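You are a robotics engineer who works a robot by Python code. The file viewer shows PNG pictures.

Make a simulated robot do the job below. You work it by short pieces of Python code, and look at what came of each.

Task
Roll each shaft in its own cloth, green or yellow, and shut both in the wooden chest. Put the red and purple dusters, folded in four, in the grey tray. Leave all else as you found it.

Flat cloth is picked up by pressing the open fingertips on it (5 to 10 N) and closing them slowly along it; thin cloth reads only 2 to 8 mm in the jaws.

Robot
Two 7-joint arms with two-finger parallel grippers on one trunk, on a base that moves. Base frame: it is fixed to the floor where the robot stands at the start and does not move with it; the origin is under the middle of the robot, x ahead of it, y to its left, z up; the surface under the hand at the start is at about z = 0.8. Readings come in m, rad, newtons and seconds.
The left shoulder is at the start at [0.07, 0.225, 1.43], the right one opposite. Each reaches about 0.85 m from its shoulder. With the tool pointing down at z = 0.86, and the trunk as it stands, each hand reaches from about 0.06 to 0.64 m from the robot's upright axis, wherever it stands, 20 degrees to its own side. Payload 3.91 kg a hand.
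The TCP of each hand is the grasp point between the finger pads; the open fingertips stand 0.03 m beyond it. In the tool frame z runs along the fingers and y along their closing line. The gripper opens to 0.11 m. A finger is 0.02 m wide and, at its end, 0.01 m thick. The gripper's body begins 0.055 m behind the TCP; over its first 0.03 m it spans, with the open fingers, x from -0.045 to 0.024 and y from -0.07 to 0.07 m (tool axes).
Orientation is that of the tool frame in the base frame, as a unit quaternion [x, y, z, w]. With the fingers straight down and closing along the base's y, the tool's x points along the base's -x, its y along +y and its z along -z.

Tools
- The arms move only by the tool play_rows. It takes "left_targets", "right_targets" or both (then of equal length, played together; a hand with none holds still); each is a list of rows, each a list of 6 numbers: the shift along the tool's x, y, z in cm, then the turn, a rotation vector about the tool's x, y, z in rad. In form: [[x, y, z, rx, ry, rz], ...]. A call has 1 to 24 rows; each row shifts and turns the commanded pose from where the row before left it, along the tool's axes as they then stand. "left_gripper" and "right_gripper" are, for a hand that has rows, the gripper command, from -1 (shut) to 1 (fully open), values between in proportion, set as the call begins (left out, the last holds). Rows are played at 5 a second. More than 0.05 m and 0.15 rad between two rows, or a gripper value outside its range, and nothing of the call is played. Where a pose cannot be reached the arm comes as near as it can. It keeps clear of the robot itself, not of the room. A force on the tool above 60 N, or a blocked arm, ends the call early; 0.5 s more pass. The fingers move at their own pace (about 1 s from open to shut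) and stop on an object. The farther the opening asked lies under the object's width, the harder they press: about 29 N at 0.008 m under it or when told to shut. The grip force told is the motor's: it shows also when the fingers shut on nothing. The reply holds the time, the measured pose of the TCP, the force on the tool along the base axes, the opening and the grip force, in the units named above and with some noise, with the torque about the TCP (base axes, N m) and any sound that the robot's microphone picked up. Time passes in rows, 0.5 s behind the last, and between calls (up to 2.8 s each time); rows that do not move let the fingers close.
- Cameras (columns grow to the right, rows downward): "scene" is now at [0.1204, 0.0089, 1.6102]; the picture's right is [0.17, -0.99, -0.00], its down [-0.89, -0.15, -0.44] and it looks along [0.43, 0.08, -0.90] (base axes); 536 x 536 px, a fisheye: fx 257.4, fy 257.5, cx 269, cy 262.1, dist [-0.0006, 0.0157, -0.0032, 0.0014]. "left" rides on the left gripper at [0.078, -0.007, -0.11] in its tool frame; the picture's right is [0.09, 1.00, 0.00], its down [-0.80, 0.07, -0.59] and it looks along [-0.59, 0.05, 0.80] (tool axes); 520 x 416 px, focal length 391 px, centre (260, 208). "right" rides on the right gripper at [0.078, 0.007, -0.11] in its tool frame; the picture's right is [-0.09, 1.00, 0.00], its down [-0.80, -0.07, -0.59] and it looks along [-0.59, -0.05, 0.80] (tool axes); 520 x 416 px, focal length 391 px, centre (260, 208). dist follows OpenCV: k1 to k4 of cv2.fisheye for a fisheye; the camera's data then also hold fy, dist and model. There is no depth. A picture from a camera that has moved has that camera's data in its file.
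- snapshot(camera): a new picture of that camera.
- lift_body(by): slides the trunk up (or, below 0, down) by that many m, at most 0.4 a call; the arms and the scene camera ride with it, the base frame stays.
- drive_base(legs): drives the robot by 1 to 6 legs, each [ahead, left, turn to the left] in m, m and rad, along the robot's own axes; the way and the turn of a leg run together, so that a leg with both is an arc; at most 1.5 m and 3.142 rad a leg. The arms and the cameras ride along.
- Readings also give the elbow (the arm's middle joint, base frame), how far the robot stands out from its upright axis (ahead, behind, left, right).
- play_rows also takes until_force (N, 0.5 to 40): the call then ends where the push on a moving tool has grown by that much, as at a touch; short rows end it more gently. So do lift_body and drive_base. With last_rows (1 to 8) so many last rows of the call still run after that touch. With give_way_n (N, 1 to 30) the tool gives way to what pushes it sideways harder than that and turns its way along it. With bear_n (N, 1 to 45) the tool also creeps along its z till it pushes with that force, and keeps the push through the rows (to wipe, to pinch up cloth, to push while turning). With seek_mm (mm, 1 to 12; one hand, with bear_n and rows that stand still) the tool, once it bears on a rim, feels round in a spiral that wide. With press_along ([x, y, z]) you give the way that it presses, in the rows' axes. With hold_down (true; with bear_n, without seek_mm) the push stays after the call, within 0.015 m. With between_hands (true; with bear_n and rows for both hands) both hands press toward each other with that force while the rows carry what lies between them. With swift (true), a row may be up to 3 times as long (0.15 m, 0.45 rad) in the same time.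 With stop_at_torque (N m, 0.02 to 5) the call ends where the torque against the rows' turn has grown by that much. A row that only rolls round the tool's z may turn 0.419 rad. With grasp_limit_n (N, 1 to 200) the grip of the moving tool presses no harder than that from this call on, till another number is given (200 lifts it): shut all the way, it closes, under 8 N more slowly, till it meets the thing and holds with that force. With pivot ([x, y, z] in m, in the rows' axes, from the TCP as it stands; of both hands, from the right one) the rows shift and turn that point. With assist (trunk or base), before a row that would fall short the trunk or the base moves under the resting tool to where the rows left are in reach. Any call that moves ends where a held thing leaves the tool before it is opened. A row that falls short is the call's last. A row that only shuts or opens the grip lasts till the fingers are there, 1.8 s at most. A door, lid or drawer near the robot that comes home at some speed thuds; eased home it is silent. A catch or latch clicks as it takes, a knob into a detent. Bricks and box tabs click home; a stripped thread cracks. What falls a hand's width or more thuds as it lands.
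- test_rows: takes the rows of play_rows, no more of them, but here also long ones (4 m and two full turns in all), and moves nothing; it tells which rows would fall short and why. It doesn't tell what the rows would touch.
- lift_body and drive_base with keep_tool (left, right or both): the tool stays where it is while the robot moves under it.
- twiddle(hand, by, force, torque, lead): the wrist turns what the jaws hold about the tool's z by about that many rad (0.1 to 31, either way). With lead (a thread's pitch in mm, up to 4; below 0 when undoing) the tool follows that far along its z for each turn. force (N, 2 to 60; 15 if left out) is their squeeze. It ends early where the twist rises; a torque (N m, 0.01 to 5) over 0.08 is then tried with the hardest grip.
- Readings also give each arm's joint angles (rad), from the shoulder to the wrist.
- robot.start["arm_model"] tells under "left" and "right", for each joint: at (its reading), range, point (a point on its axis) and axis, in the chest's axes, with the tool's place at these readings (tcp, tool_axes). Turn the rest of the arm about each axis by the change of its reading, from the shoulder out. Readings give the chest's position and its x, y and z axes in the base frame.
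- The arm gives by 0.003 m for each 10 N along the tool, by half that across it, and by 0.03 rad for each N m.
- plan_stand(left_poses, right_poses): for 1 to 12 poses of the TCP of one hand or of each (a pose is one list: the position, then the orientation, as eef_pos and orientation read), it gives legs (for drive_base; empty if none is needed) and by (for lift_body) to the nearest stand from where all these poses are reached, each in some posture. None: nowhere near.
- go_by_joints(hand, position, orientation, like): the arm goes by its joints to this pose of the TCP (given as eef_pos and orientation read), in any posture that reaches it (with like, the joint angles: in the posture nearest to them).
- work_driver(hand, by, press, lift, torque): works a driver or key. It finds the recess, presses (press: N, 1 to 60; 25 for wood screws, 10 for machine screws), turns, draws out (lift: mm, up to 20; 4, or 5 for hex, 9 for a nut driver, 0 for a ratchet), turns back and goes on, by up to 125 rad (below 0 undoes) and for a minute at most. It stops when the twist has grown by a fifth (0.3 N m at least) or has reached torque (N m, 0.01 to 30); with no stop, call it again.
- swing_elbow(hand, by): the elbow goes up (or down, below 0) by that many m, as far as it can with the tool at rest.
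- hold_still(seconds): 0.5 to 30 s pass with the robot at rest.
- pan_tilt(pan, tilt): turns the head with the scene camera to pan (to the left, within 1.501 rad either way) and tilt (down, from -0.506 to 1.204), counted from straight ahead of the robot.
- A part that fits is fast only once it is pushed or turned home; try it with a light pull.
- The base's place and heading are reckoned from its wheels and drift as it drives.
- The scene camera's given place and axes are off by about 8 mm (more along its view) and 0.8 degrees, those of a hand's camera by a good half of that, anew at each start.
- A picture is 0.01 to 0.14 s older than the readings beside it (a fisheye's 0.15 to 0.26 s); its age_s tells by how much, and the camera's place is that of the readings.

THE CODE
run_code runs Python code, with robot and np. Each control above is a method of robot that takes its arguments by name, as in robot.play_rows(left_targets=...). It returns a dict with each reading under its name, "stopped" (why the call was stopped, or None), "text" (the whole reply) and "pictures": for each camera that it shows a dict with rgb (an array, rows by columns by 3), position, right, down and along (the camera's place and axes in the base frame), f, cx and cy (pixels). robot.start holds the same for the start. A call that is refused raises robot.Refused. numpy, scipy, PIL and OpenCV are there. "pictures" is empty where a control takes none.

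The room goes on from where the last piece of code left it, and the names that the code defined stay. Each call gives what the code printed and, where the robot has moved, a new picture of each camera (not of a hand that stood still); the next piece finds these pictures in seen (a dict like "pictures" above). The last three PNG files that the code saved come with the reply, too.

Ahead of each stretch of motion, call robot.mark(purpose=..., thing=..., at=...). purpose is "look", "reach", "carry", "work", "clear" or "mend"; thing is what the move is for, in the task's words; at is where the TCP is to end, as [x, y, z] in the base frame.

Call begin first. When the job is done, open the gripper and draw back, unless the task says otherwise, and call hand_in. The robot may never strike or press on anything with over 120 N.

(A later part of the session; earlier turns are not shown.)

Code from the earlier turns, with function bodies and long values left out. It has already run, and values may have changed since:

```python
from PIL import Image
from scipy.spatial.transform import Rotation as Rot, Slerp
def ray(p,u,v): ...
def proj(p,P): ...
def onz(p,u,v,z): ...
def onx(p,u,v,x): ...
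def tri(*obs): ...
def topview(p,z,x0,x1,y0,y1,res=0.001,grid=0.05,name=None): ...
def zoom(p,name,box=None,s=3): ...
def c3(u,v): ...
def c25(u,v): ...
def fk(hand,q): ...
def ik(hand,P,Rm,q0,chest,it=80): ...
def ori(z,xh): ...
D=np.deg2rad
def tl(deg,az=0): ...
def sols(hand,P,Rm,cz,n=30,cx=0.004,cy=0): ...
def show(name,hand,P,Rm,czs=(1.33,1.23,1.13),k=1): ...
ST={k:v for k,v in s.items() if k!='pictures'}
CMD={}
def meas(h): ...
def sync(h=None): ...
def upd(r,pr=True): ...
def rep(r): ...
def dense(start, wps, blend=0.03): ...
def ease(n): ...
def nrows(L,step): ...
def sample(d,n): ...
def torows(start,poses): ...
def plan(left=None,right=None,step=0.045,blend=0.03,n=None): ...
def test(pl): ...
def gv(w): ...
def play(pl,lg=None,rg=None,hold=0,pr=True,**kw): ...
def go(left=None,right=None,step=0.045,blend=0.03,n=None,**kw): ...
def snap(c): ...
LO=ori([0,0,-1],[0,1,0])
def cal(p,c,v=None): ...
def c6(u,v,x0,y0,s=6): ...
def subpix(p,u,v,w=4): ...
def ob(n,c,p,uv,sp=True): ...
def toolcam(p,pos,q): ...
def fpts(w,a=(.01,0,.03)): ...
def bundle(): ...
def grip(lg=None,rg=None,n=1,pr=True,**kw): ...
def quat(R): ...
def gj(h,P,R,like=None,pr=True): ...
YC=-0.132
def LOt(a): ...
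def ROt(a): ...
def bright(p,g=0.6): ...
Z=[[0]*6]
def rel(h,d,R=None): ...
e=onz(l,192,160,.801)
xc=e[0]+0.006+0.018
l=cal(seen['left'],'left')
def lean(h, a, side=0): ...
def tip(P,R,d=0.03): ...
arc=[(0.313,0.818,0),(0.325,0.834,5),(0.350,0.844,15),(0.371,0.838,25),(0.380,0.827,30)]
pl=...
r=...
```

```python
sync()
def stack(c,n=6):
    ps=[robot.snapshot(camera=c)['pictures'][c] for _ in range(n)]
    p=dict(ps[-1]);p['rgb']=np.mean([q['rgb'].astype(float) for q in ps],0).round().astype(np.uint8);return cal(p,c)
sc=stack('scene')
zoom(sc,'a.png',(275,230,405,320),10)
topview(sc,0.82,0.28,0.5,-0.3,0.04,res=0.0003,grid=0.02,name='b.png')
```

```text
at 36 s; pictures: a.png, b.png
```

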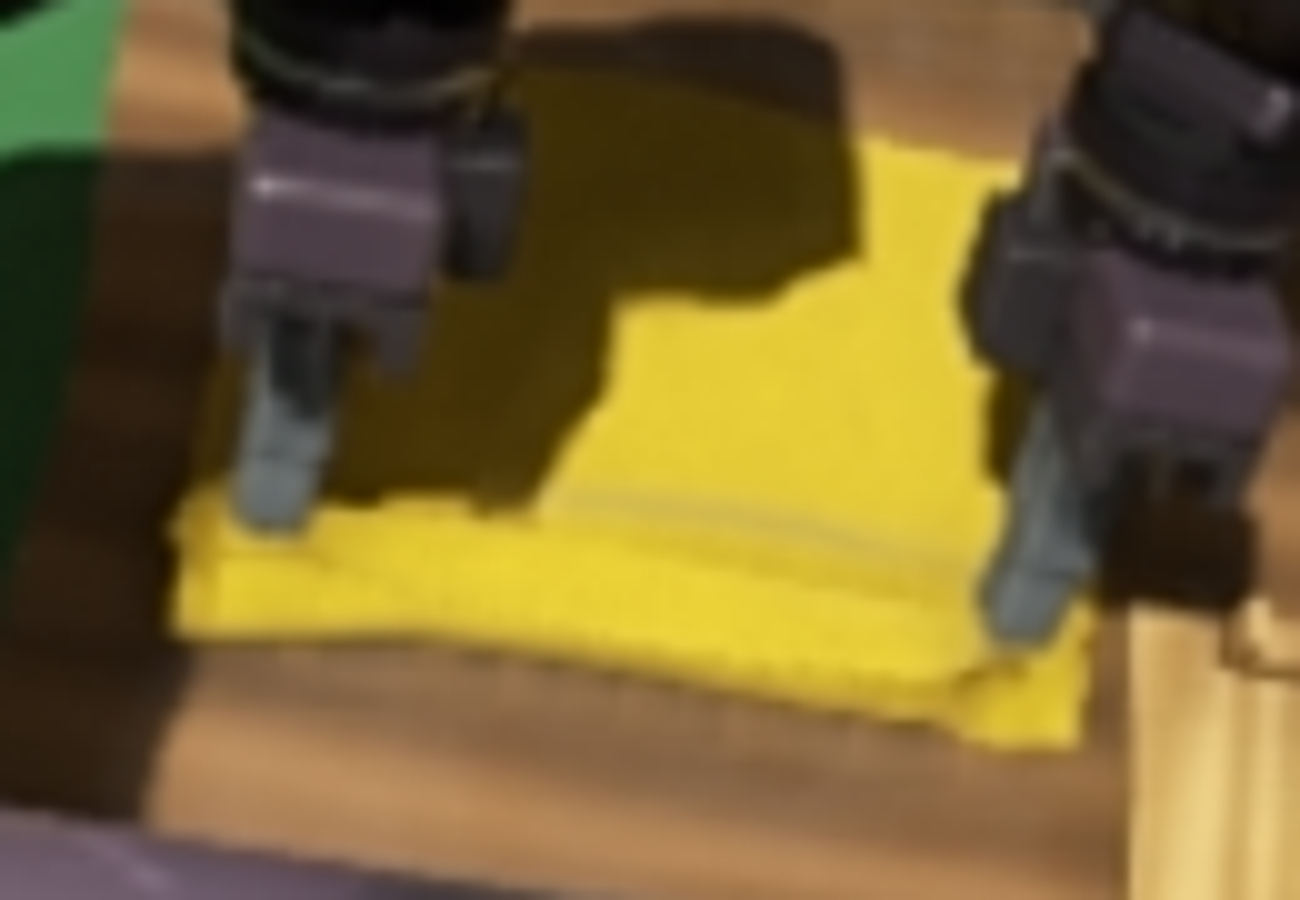

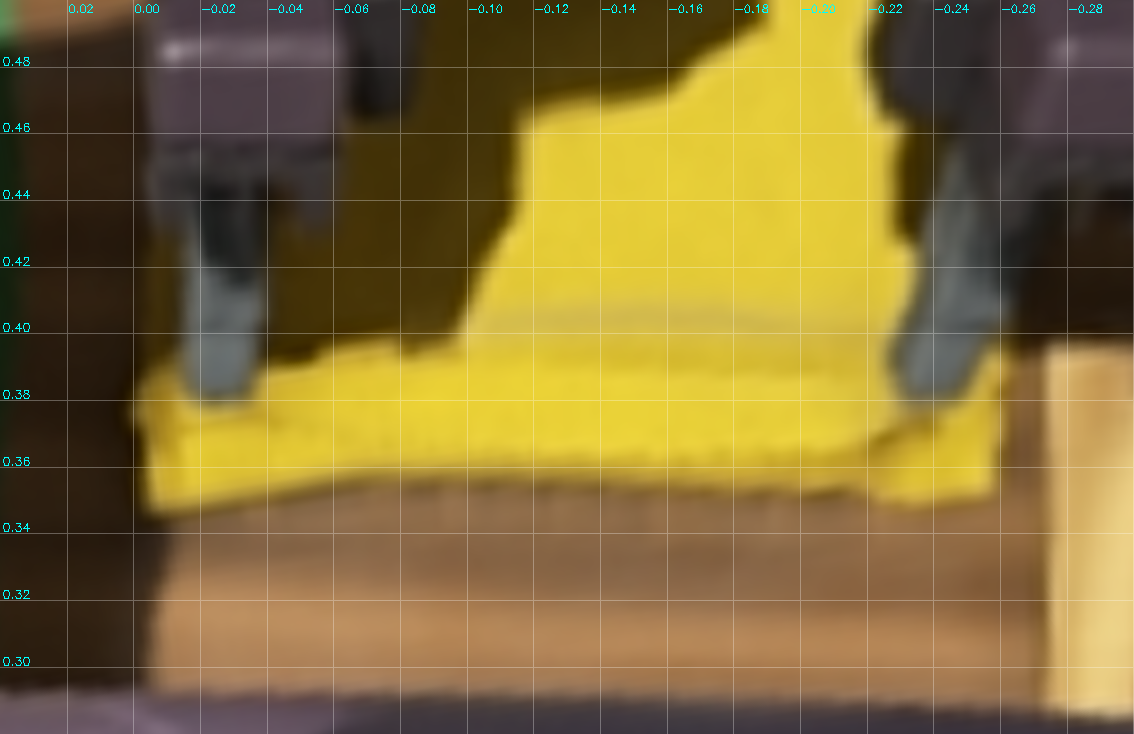

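```python
def both(pts,d,side=0,yc=None):
    yc=YC if yc is None else yc
    return dict(left=[tip([x,yc+d,z],lean('left',a,side)) for x,z,a in pts],right=[tip([x,yc-d,z],lean('right',a,side)) for x,z,a in pts])
robot.mark(purpose='work',thing='yellow cloth',at=[0.405,YC-.105,0.843])
r=go(**both([(0.389,0.817,30)],.105),n=3,pr=False,grasp_limit_n=200)
robot.mark(purpose='clear',thing='yellow cloth',at=[0.40,YC-.105,0.885])
r=go(**both([(0.397,0.818,30)],.105),n=2,lg=0.022,rg=0.022,pr=False)
r=go(**both([(0.425,0.824,25),(0.425,0.85,10),(0.40,0.865,0)],.105),step=0.025,blend=0.012)
def look(b=(0,0,520,320),sc_=(275,215,405,320),g=0.6):
    global LL,RR,SC
    LL=stack('left',2);RR=stack('right',2)
    zoom(bright(LL,g),'a.png',b,2.8);zoom(bright(RR,g),'b.png',b,2.8)
    if sc_:
        SC=stack('scene',4);zoom(SC,'c.png',sc_,1200/(sc_[2]-sc_[0]))
look()
```

```text
t 40.6 stopped None chest [0.0052, -0.0018, 1.281]
  left [ 0.3995 -0.027   0.895 ] z [ 0.001 -0.004 -1.   ] x [ 0.  1. -0.] F [2.4, -0.7, -1.0] w 0.0224 g 0.0 err mm [-0.5  0.   0. ] q [ 1.66  0.06 -2.08  1.66 -1.06  0.04  1.59]
  right [ 0.3995 -0.2366  0.8948] z [ 0.001  0.001 -1.   ] x [ 0. -1. -0.] F [0.5, 0.2, 1.5] w 0.0218 g 0.1 err mm [-0.5  0.4 -0.2] q [ 1.68  0.92 -2.14  1.98 -1.1  -0.13  1.01]
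  >> left joints allow a turn about the tool's z of: [4.887, -1.571] | right joints allow a turn about the tool's z of: [2.094, -4.014]
at 41 s; pictures: scene, right, left, a.png, b.png, c.png
```

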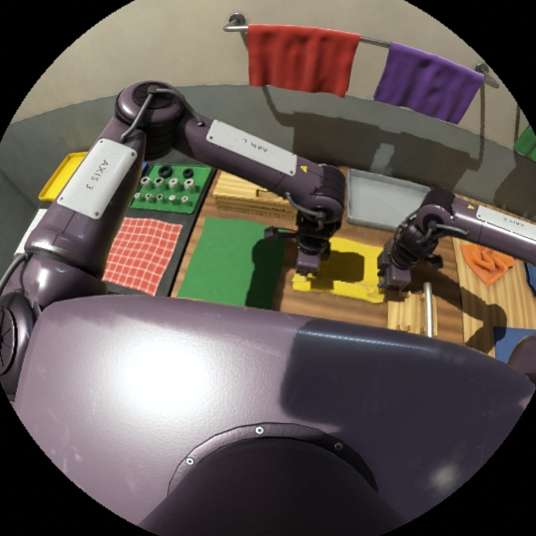

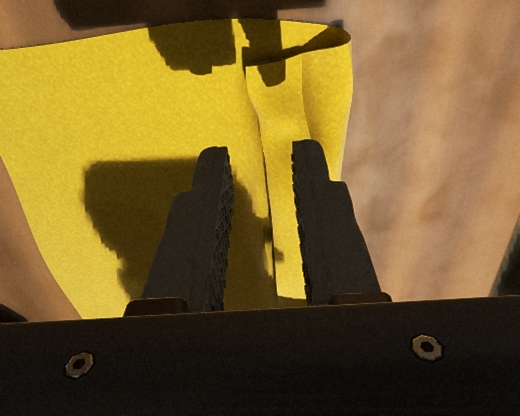

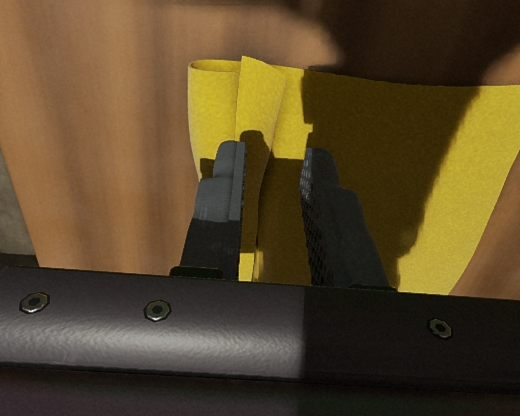

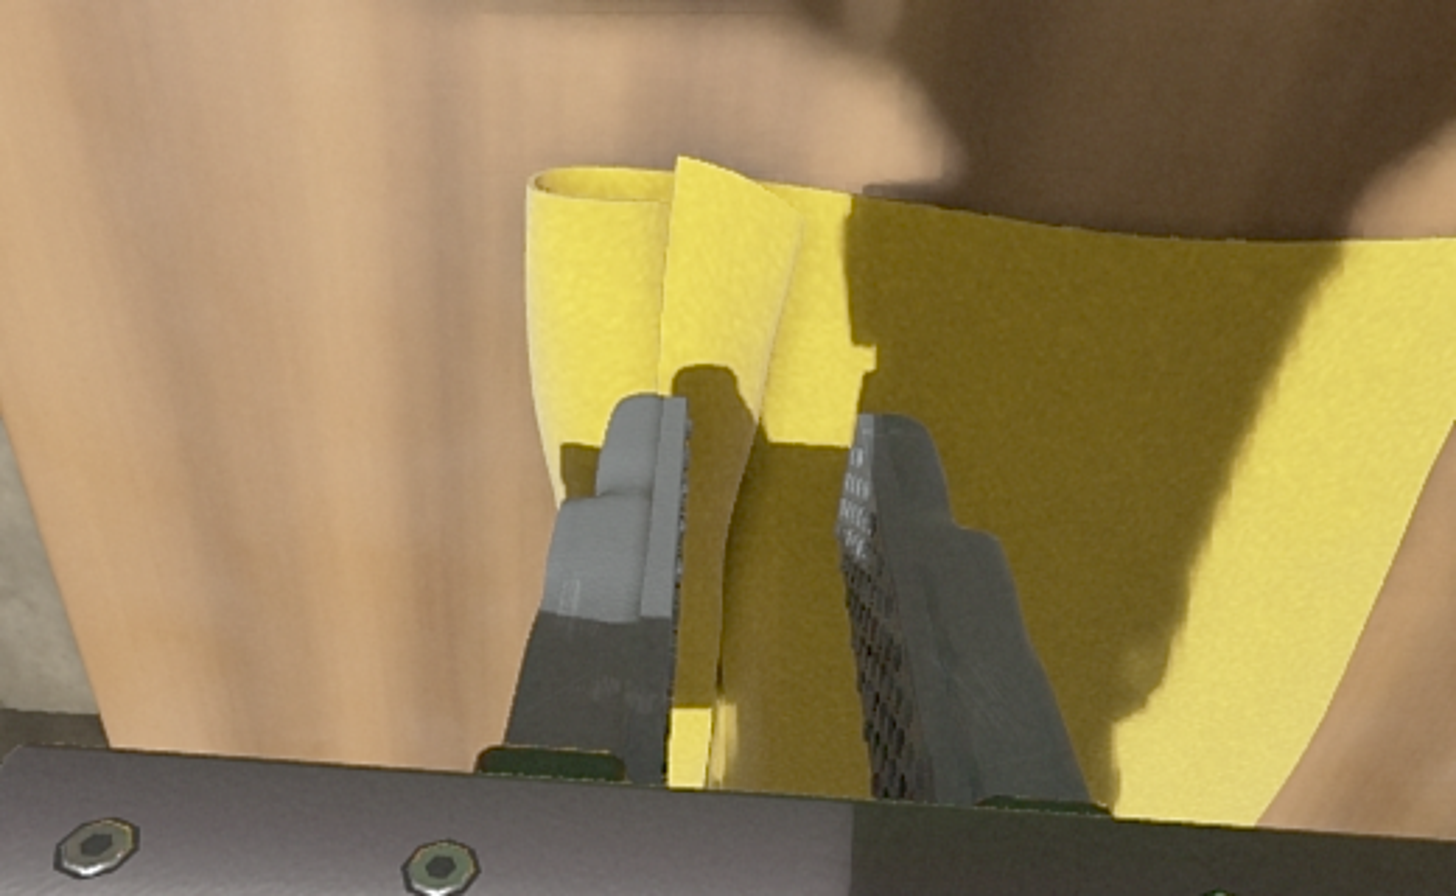

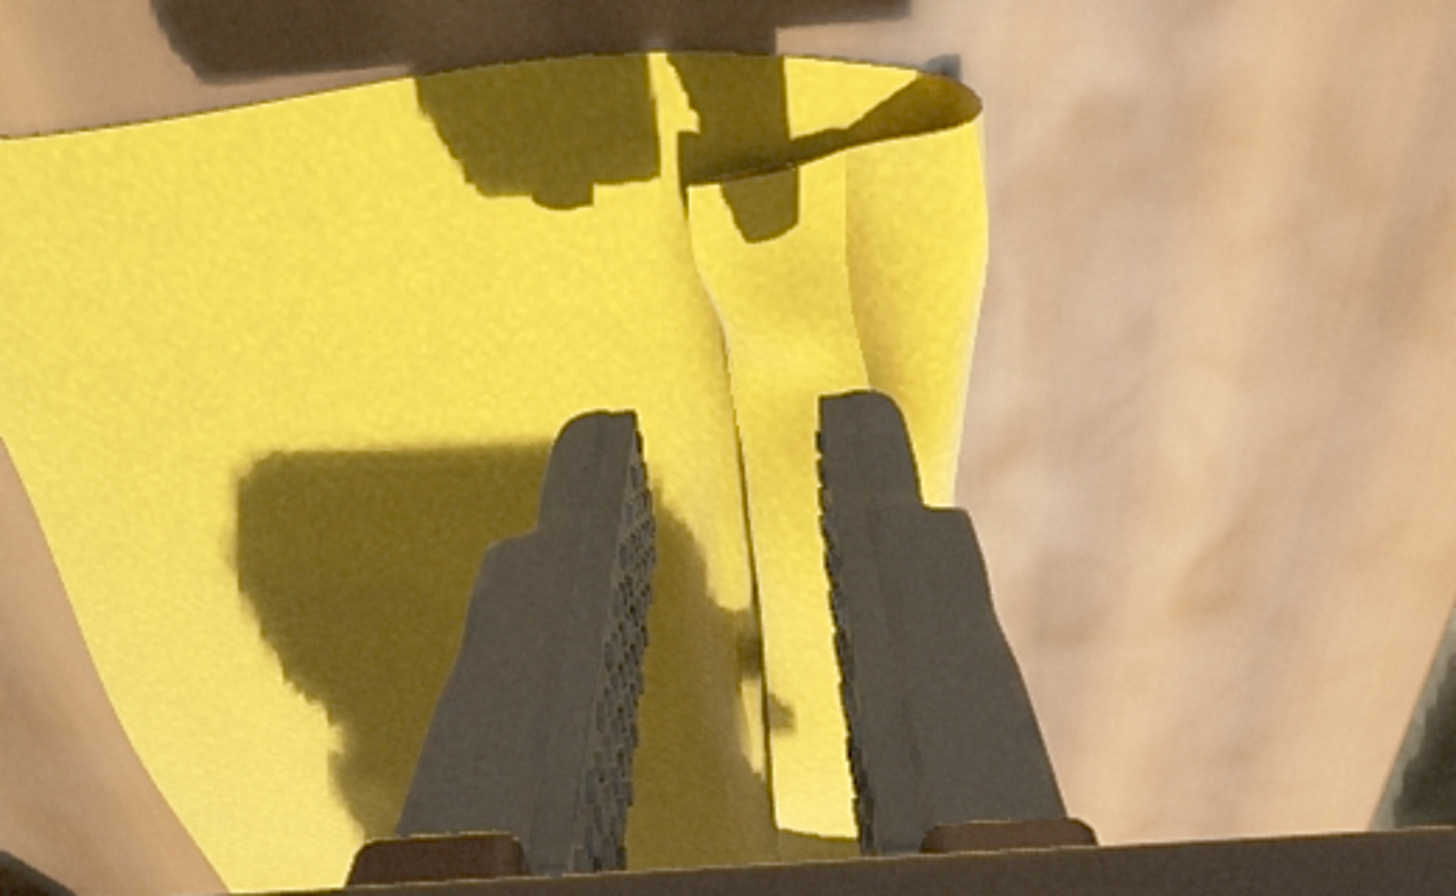

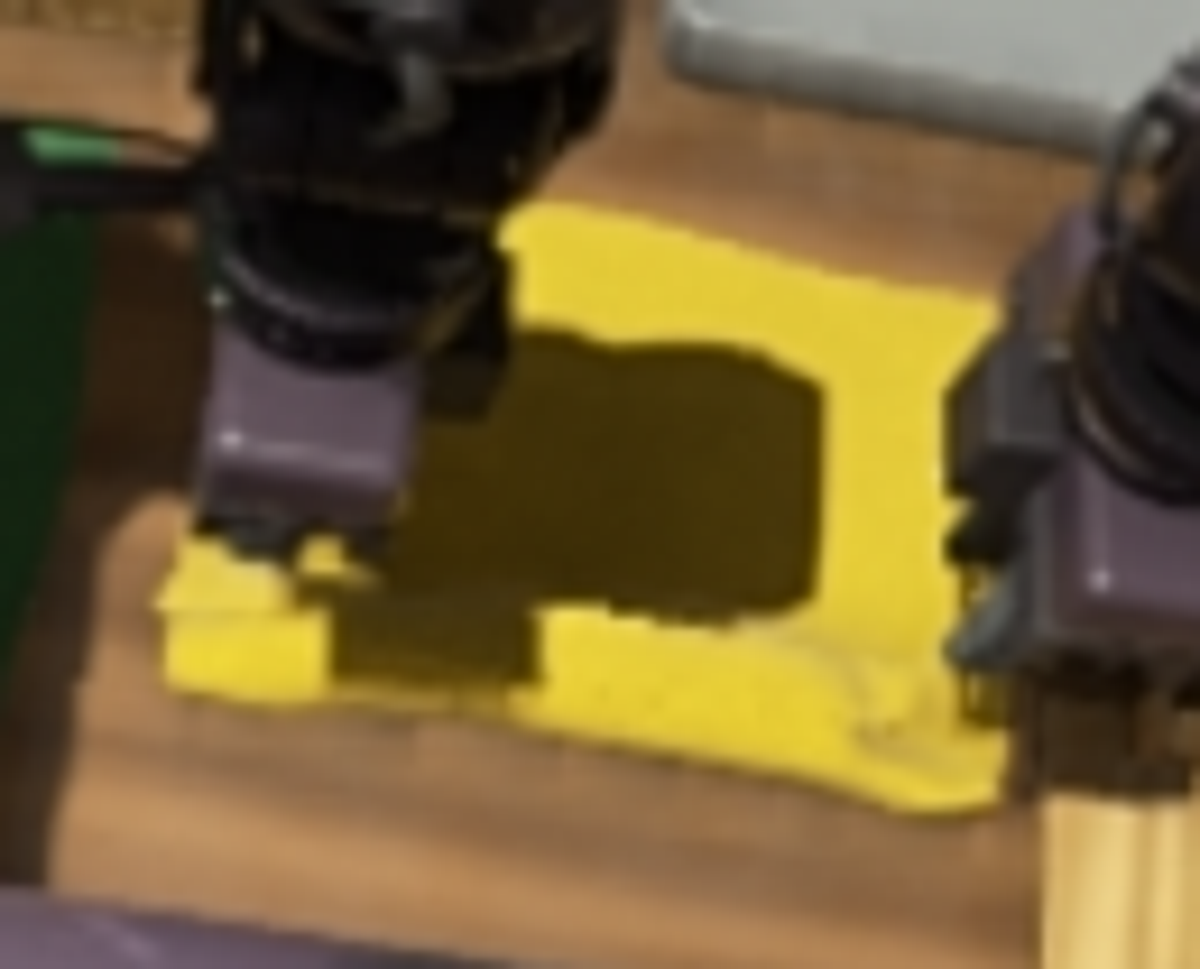

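```python
a=topview(bright(LL,.5),0.815,0.32,0.46,-0.28,0.02,res=0.00025,grid=0.02)
b=topview(bright(RR,.9),0.815,0.32,0.46,-0.28,0.02,res=0.00025,grid=0.02)
Image.fromarray(np.vstack([a,b])).save('a.png')
SC=stack('scene',8)
topview(SC,0.815,0.32,0.46,-0.28,0.02,res=0.00025,grid=0.02,name='b.png')
```

```text
at 41 s; pictures: a.png, b.png
```

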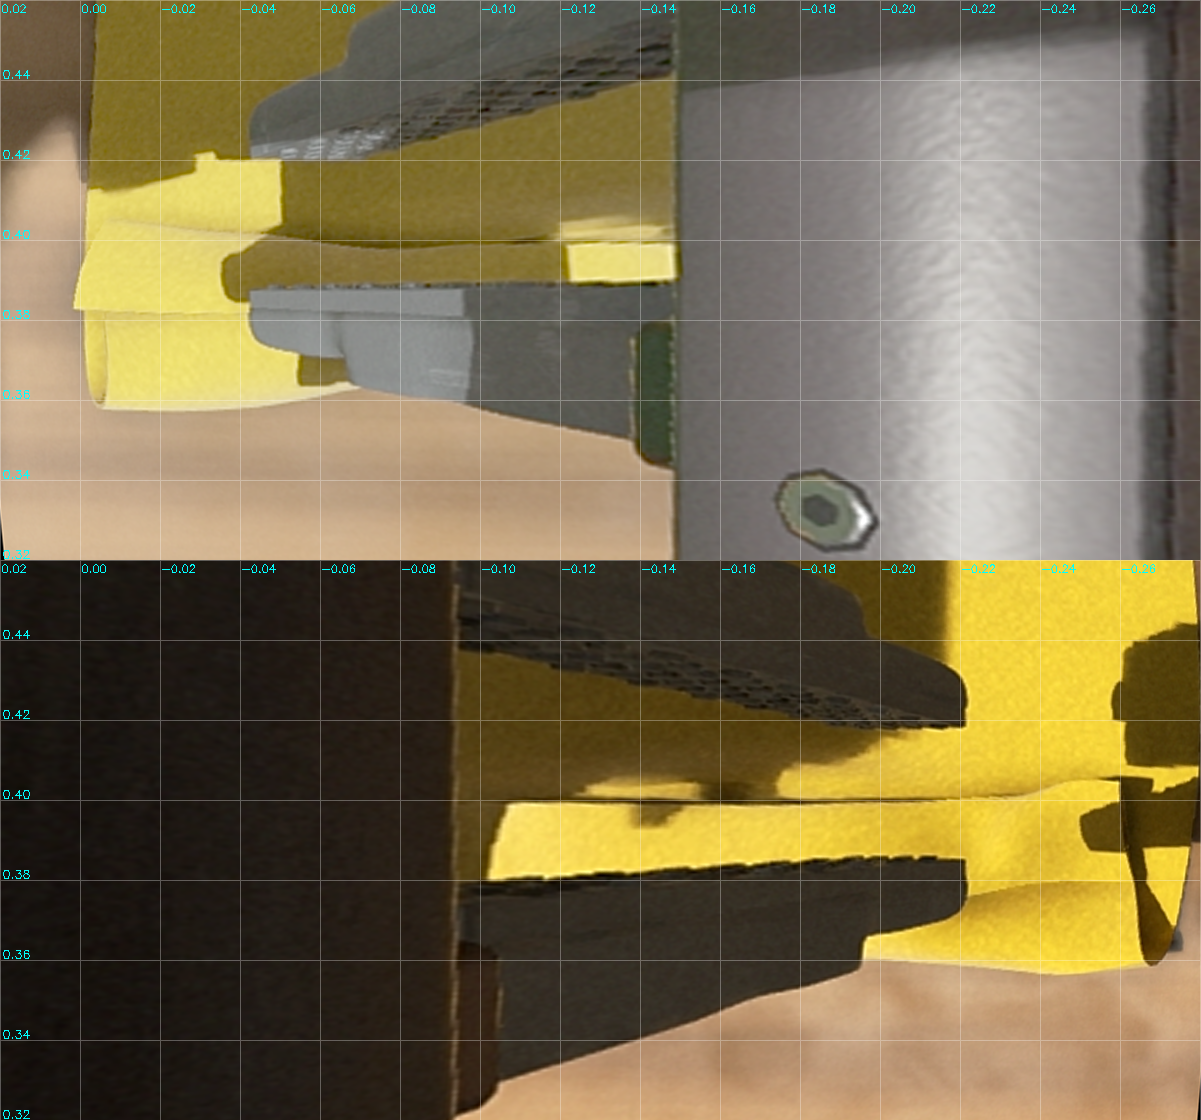

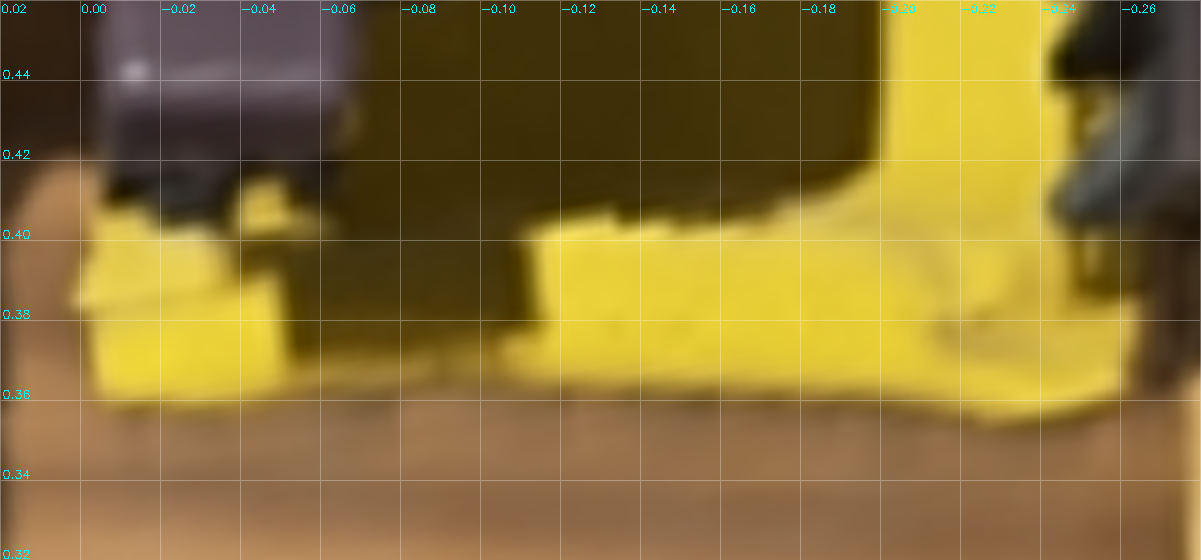

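```python
YC=-0.129
robot.mark(purpose='reach',thing='brass shaft in the yellow cloth',at=[0.378,YC-.065,0.87])
pl=plan(**both([(0.378,0.842,0)],.062,10),step=0.03)
r=test(pl)
r=play(pl,lg=0.034,rg=0.034)
look(sc_=None)
```

```text
test: every row is in reach
t 41.7 stopped None chest [0.0051, -0.0018, 1.281]
  left [ 0.3774 -0.0613  0.871 ] z [-0.    -0.177 -0.984] x [ 0.    0.98 -0.18] F [0.5, 0.5, -0.7] w 0.0344 g 0.1 err mm [-0.6  0.5 -0.5] q [ 1.57  0.1  -2.07  1.7  -0.9  -0.07  1.57]
  right [ 0.3775 -0.1962  0.872 ] z [-0.     0.175 -0.985] x [ 0.   -0.98 -0.17] F [-0.7, 2.2, -1.1] w 0.0338 g 0.0 err mm [-0.5  0.   0.5] q [ 1.57  0.97 -2.12  2.02 -0.92 -0.13  0.97]
  >> left joints allow a turn about the tool's z of: [4.887, -1.745] | right joints allow a turn about the tool's z of: [2.094, -4.014]
at 42 s; pictures: scene, right, left, a.png, b.png
```

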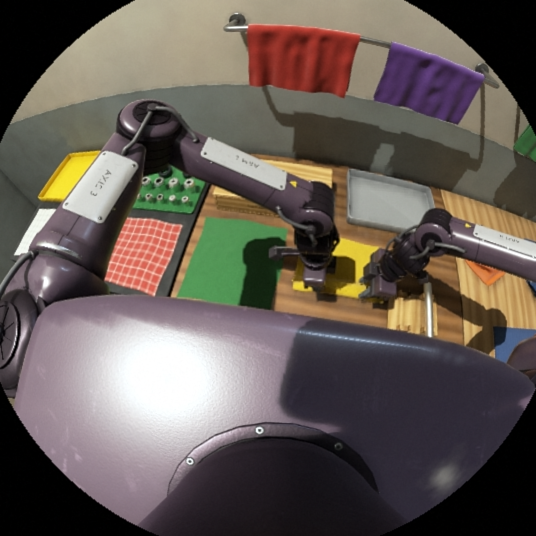

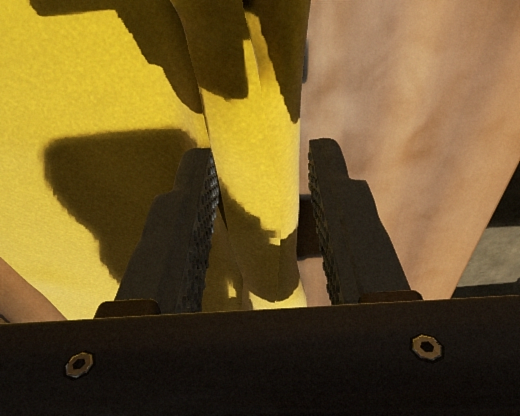

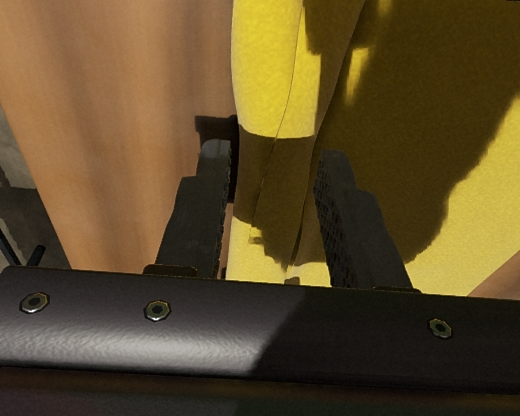

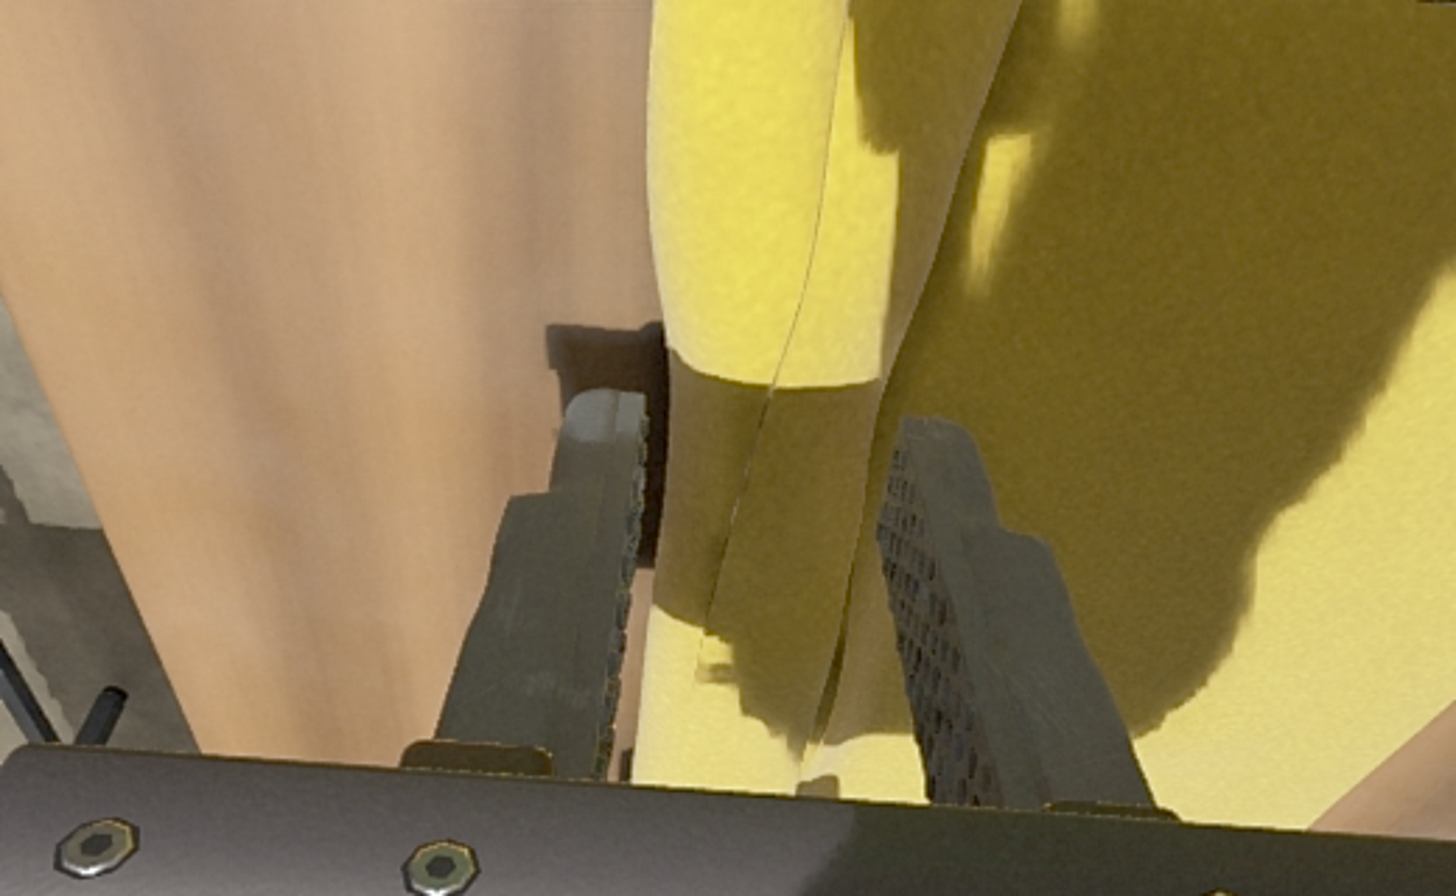

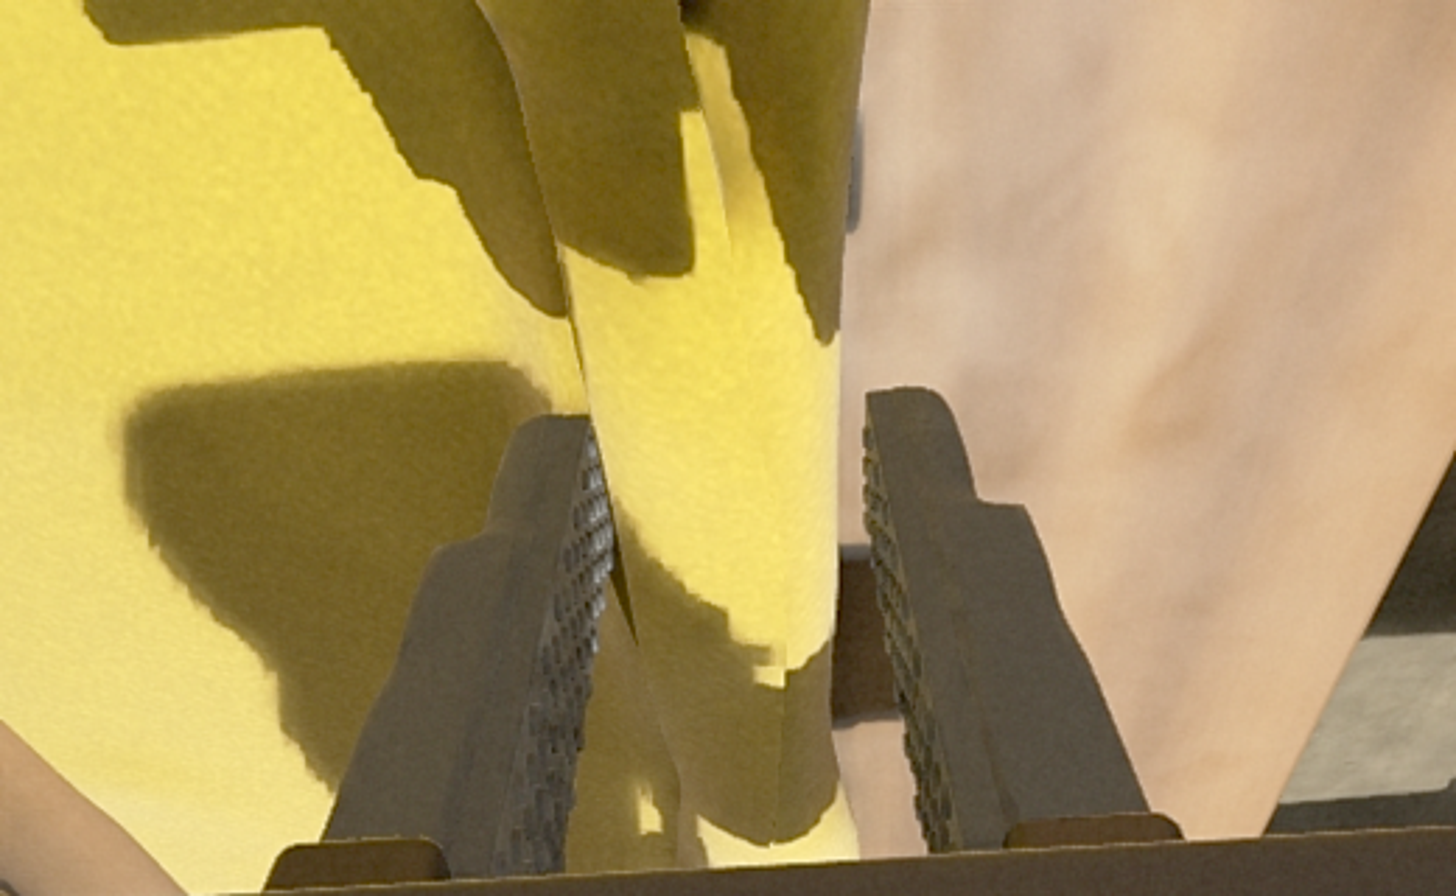

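```python
def c28(u,v): return ((u+.5)/2.8-.5,(v+.5)/2.8-.5)
for nm,p,uv,z in[('R back',RR,(838,400),.812),('R back',RR,(833,640),.812),('R back',RR,(836,780),.812),('R crest',RR,(770,845),.825),('R crest',RR,(775,686),.825),('R crest',RR,(670,277),.825),('R fold',RR,(562,245),.81),('R fold',RR,(635,640),.81),('L back',LL,(667,345),.812),('L back',LL,(652,600),.812),('L crest',LL,(790,387),.825),('L edge',LL,(700,660),.825),('L fold',LL,(880,385),.81),('L fold',LL,(835,660),.81)]:
    print(nm,onz(p,*c28(*uv),z))
```

```text
R back [ 0.3607 -0.1781  0.812 ]
R back [ 0.3623 -0.1185  0.812 ]
R back [ 0.3623 -0.0679  0.812 ]
R crest [ 0.3787 -0.0626  0.825 ]
R crest [ 0.3745 -0.1213  0.825 ]
R crest [ 0.3839 -0.2104  0.825 ]
R fold [ 0.4002 -0.2082  0.81  ]
R fold [ 0.4023 -0.1203  0.81  ]
L back [ 0.3613 -0.0677  0.812 ]
L back [ 0.3614 -0.1295  0.812 ]
L crest [ 0.381  -0.0645  0.825 ]
L edge [ 0.372  -0.1319  0.825 ]
L fold [ 0.3979 -0.0733  0.81  ]
L fold [ 0.4021 -0.1465  0.81  ]
at 42 s; pictures: none, as the robot has not moved
```

```python
robot.mark(purpose='work',thing='brass shaft in the yellow cloth',at=[0.3765,YC-.067,0.836])
r=go(**both([(0.377,0.828,0),(0.377,0.8065,0)],.062,10),step=0.008,blend=0.005,until_force=8)
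look(sc_=None)
```

```text
t 43.8 stopped None chest [0.0052, -0.0017, 1.2819]
  left [ 0.3762 -0.0617  0.8361] z [-0.    -0.177 -0.984] x [ 0.    0.98 -0.18] F [-0.3, -1.7, 1.0] w 0.0344 g 0.0 err mm [-0.8  0.1  0.1] q [ 1.5   0.07 -2.13  1.62 -0.84 -0.1   1.53]
  right [ 0.3762 -0.1963  0.8363] z [-0.     0.175 -0.985] x [ 0.   -0.98 -0.17] F [0.3, -0.9, 0.3] w 0.0338 g 0.4 err mm [-0.8 -0.1  0.3] q [ 1.48  0.92 -2.13  1.94 -0.84 -0.17  0.92]
  >> left joints allow a turn about the tool's z of: [4.887, -1.92] | right joints allow a turn about the tool's z of: [2.094, -4.014]
at 44 s; pictures: scene, right, left, a.png, b.png
```

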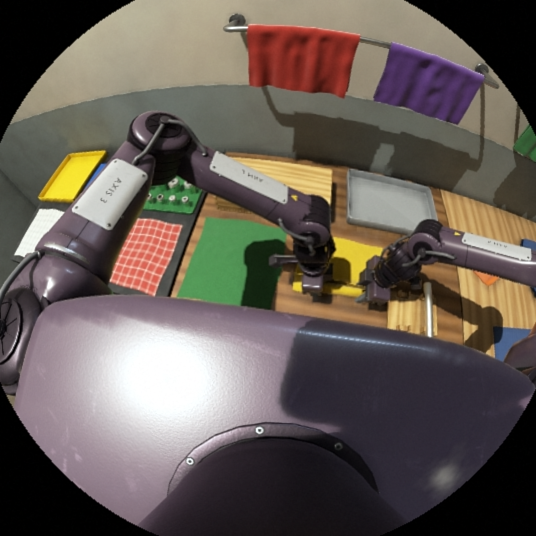

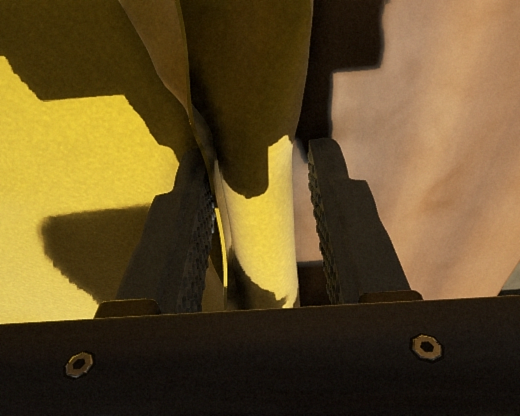

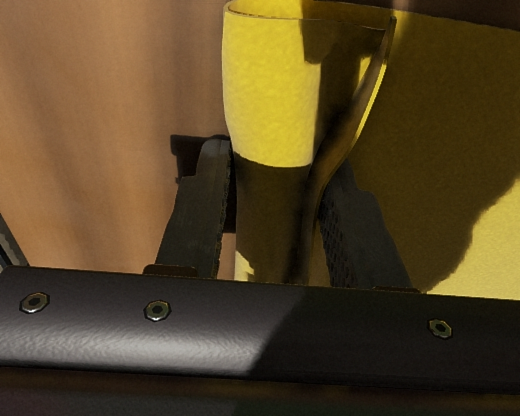

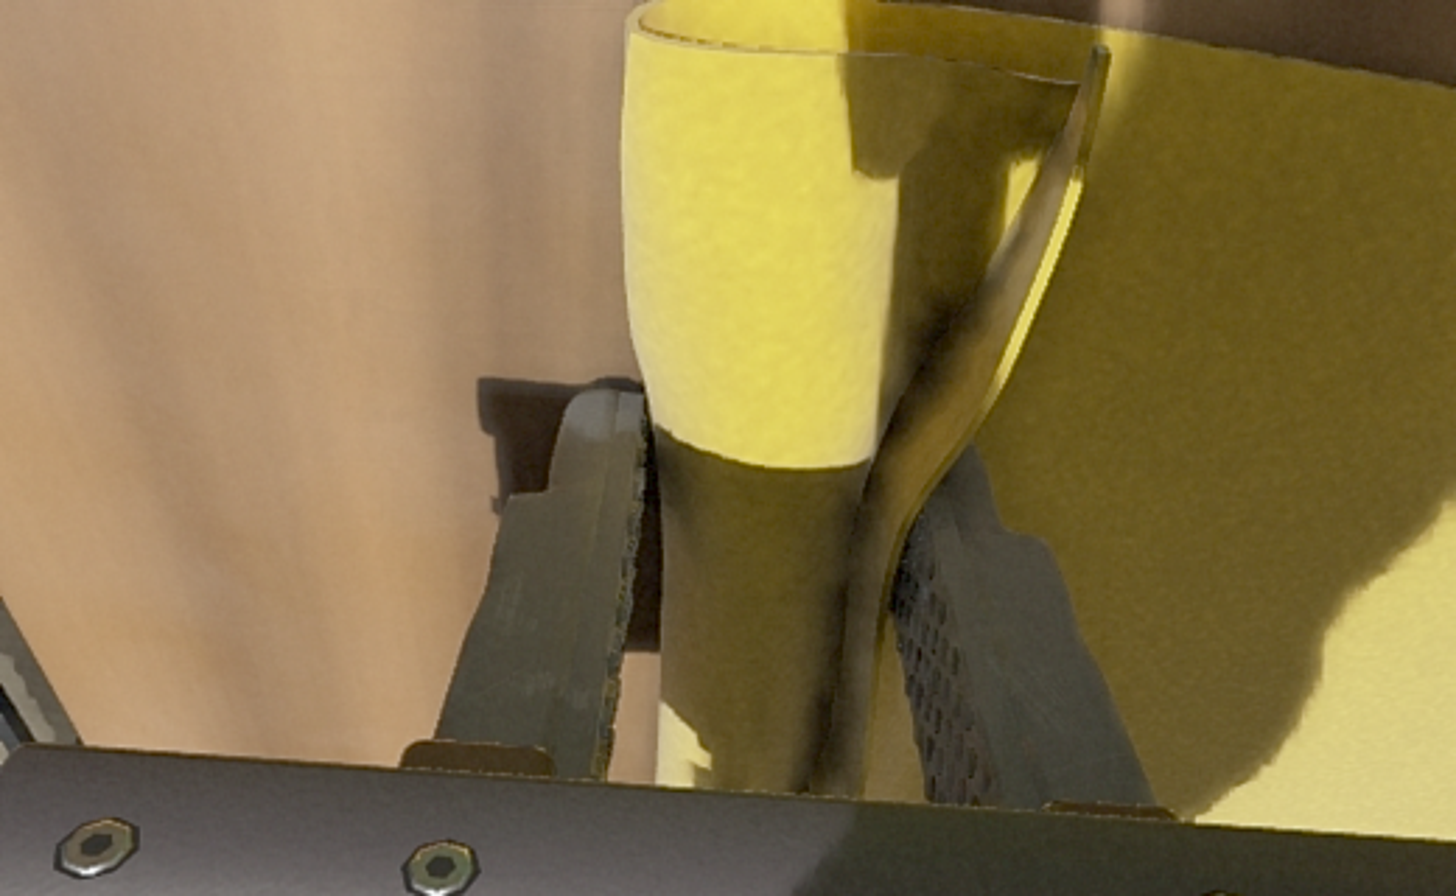

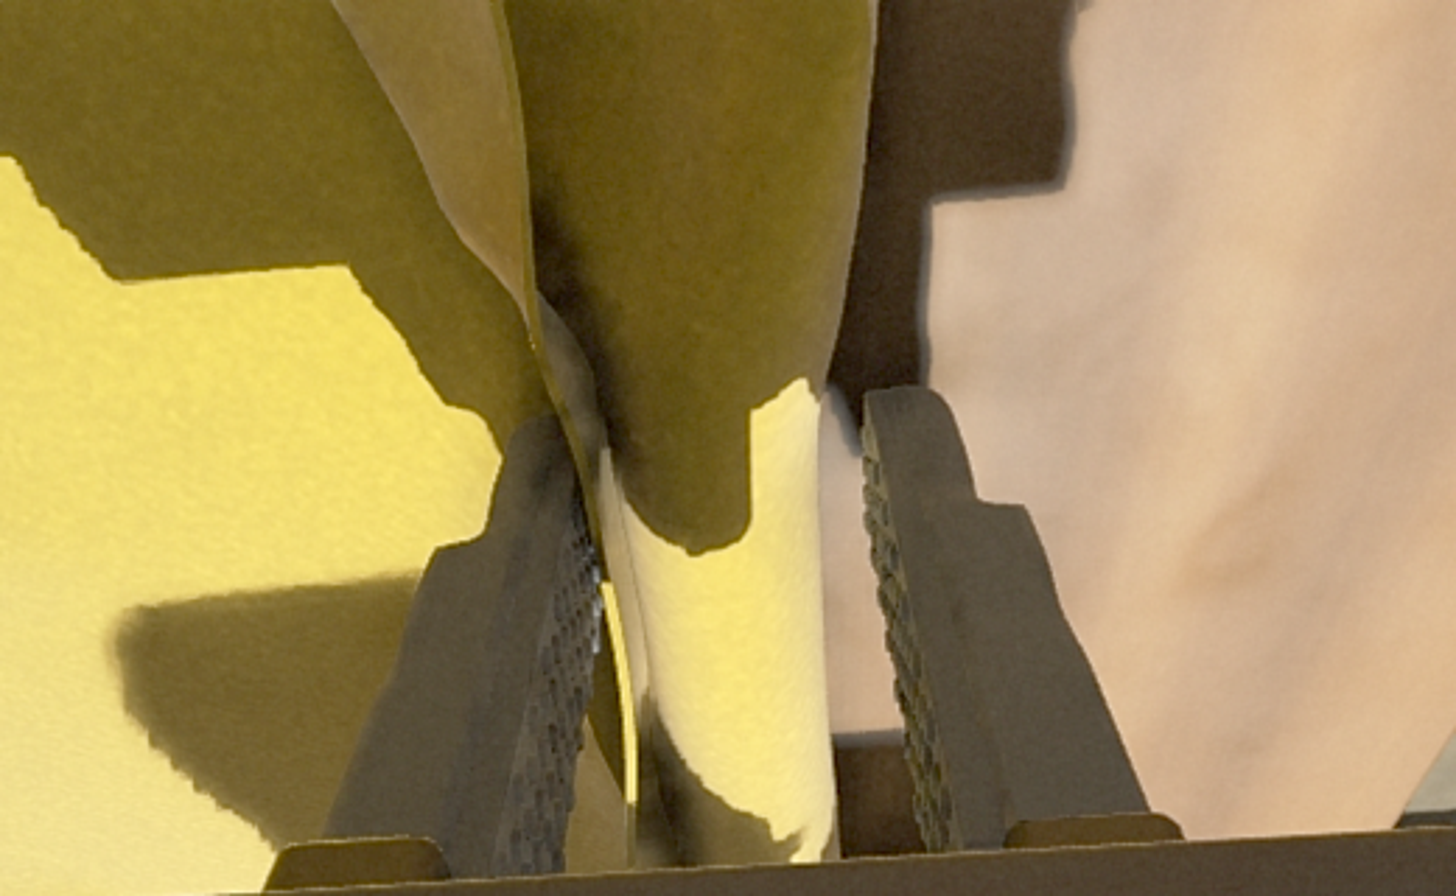

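```python
r=grip(lg=0.0,rg=0.0,n=1,grasp_limit_n=18)
sync()
BASE={h:CMD[h] for h in CMD}
def about(h,C,a,dx=0,dz=0):
    p,R=BASE[h];Q=Rot.from_rotvec([0,D(a),0]).as_matrix();c=np.array([C[0],p[1],C[1]])
    return (c+Q@(p-c)+np.array([dx,0,dz]),Q@R)
C=(0.3765,0.8125)
seq=[(15,0.003,0.005),(45,0.010,0.011)]
pl=plan(left=[about('left',C,*q) for q in seq],right=[about('right',C,*q) for q in seq],step=0.035,blend=0.02)
r=test(pl)
if 'every row' in r['text'] and min(ST['left_grip_width'],ST['right_grip_width'])>0.018:
    r=play(pl)
look()
```

```text
t 45.0 stopped None chest [0.0049, -0.0018, 1.2819]
  left [ 0.3762 -0.0618  0.8361] z [ 0.002 -0.175 -0.985] x [ 0.    0.98 -0.17] F [-1.1, -1.4, -2.3] w 0.0243 g 16.6 err mm [-0.8 -0.   0.1] q [ 1.5   0.07 -2.13  1.62 -0.84 -0.1   1.52]
  right [ 0.3763 -0.1963  0.837 ] z [-0.     0.177 -0.984] x [ 0.   -0.98 -0.18] F [0.0, -0.3, 1.9] w 0.0245 g 16.6 err mm [-0.7 -0.1  1. ] q [ 1.48  0.93 -2.13  1.94 -0.84 -0.16  0.92]
  >> left joints allow a turn about the tool's z of: [4.887, -1.92] | right joints allow a turn about the tool's z of: [2.094, -4.014]
test: every row is in reach
t 47.6 stopped None chest [0.0067, -0.0016, 1.2809]
  left [ 0.4046 -0.0619  0.8393] z [-0.693 -0.175 -0.699] x [-0.12  0.98 -0.13] F [-0.5, 1.2, -0.8] w 0.0244 g 16.4 err mm [ 1.6 -0.1 -1.1] q [ 1.34 -0.33 -2.46  0.63 -1.03  1.24  1.15]
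  right [ 0.4047 -0.1967  0.8396] z [-0.695  0.174 -0.698] x [-0.12 -0.98 -0.12] F [0.2, -1.9, -2.9] w 0.0244 g 16.8 err mm [ 1.  -0.4 -1.4] q [ 1.44  0.28 -2.36  1.   -1.31  0.96  0.63]
  >> left joints allow a turn about the tool's z of: [4.538, -0.175] | right joints allow a turn about the tool's z of: [2.443, -3.84]
at 48 s; pictures: scene, right, left, a.png, b.png, c.png
```

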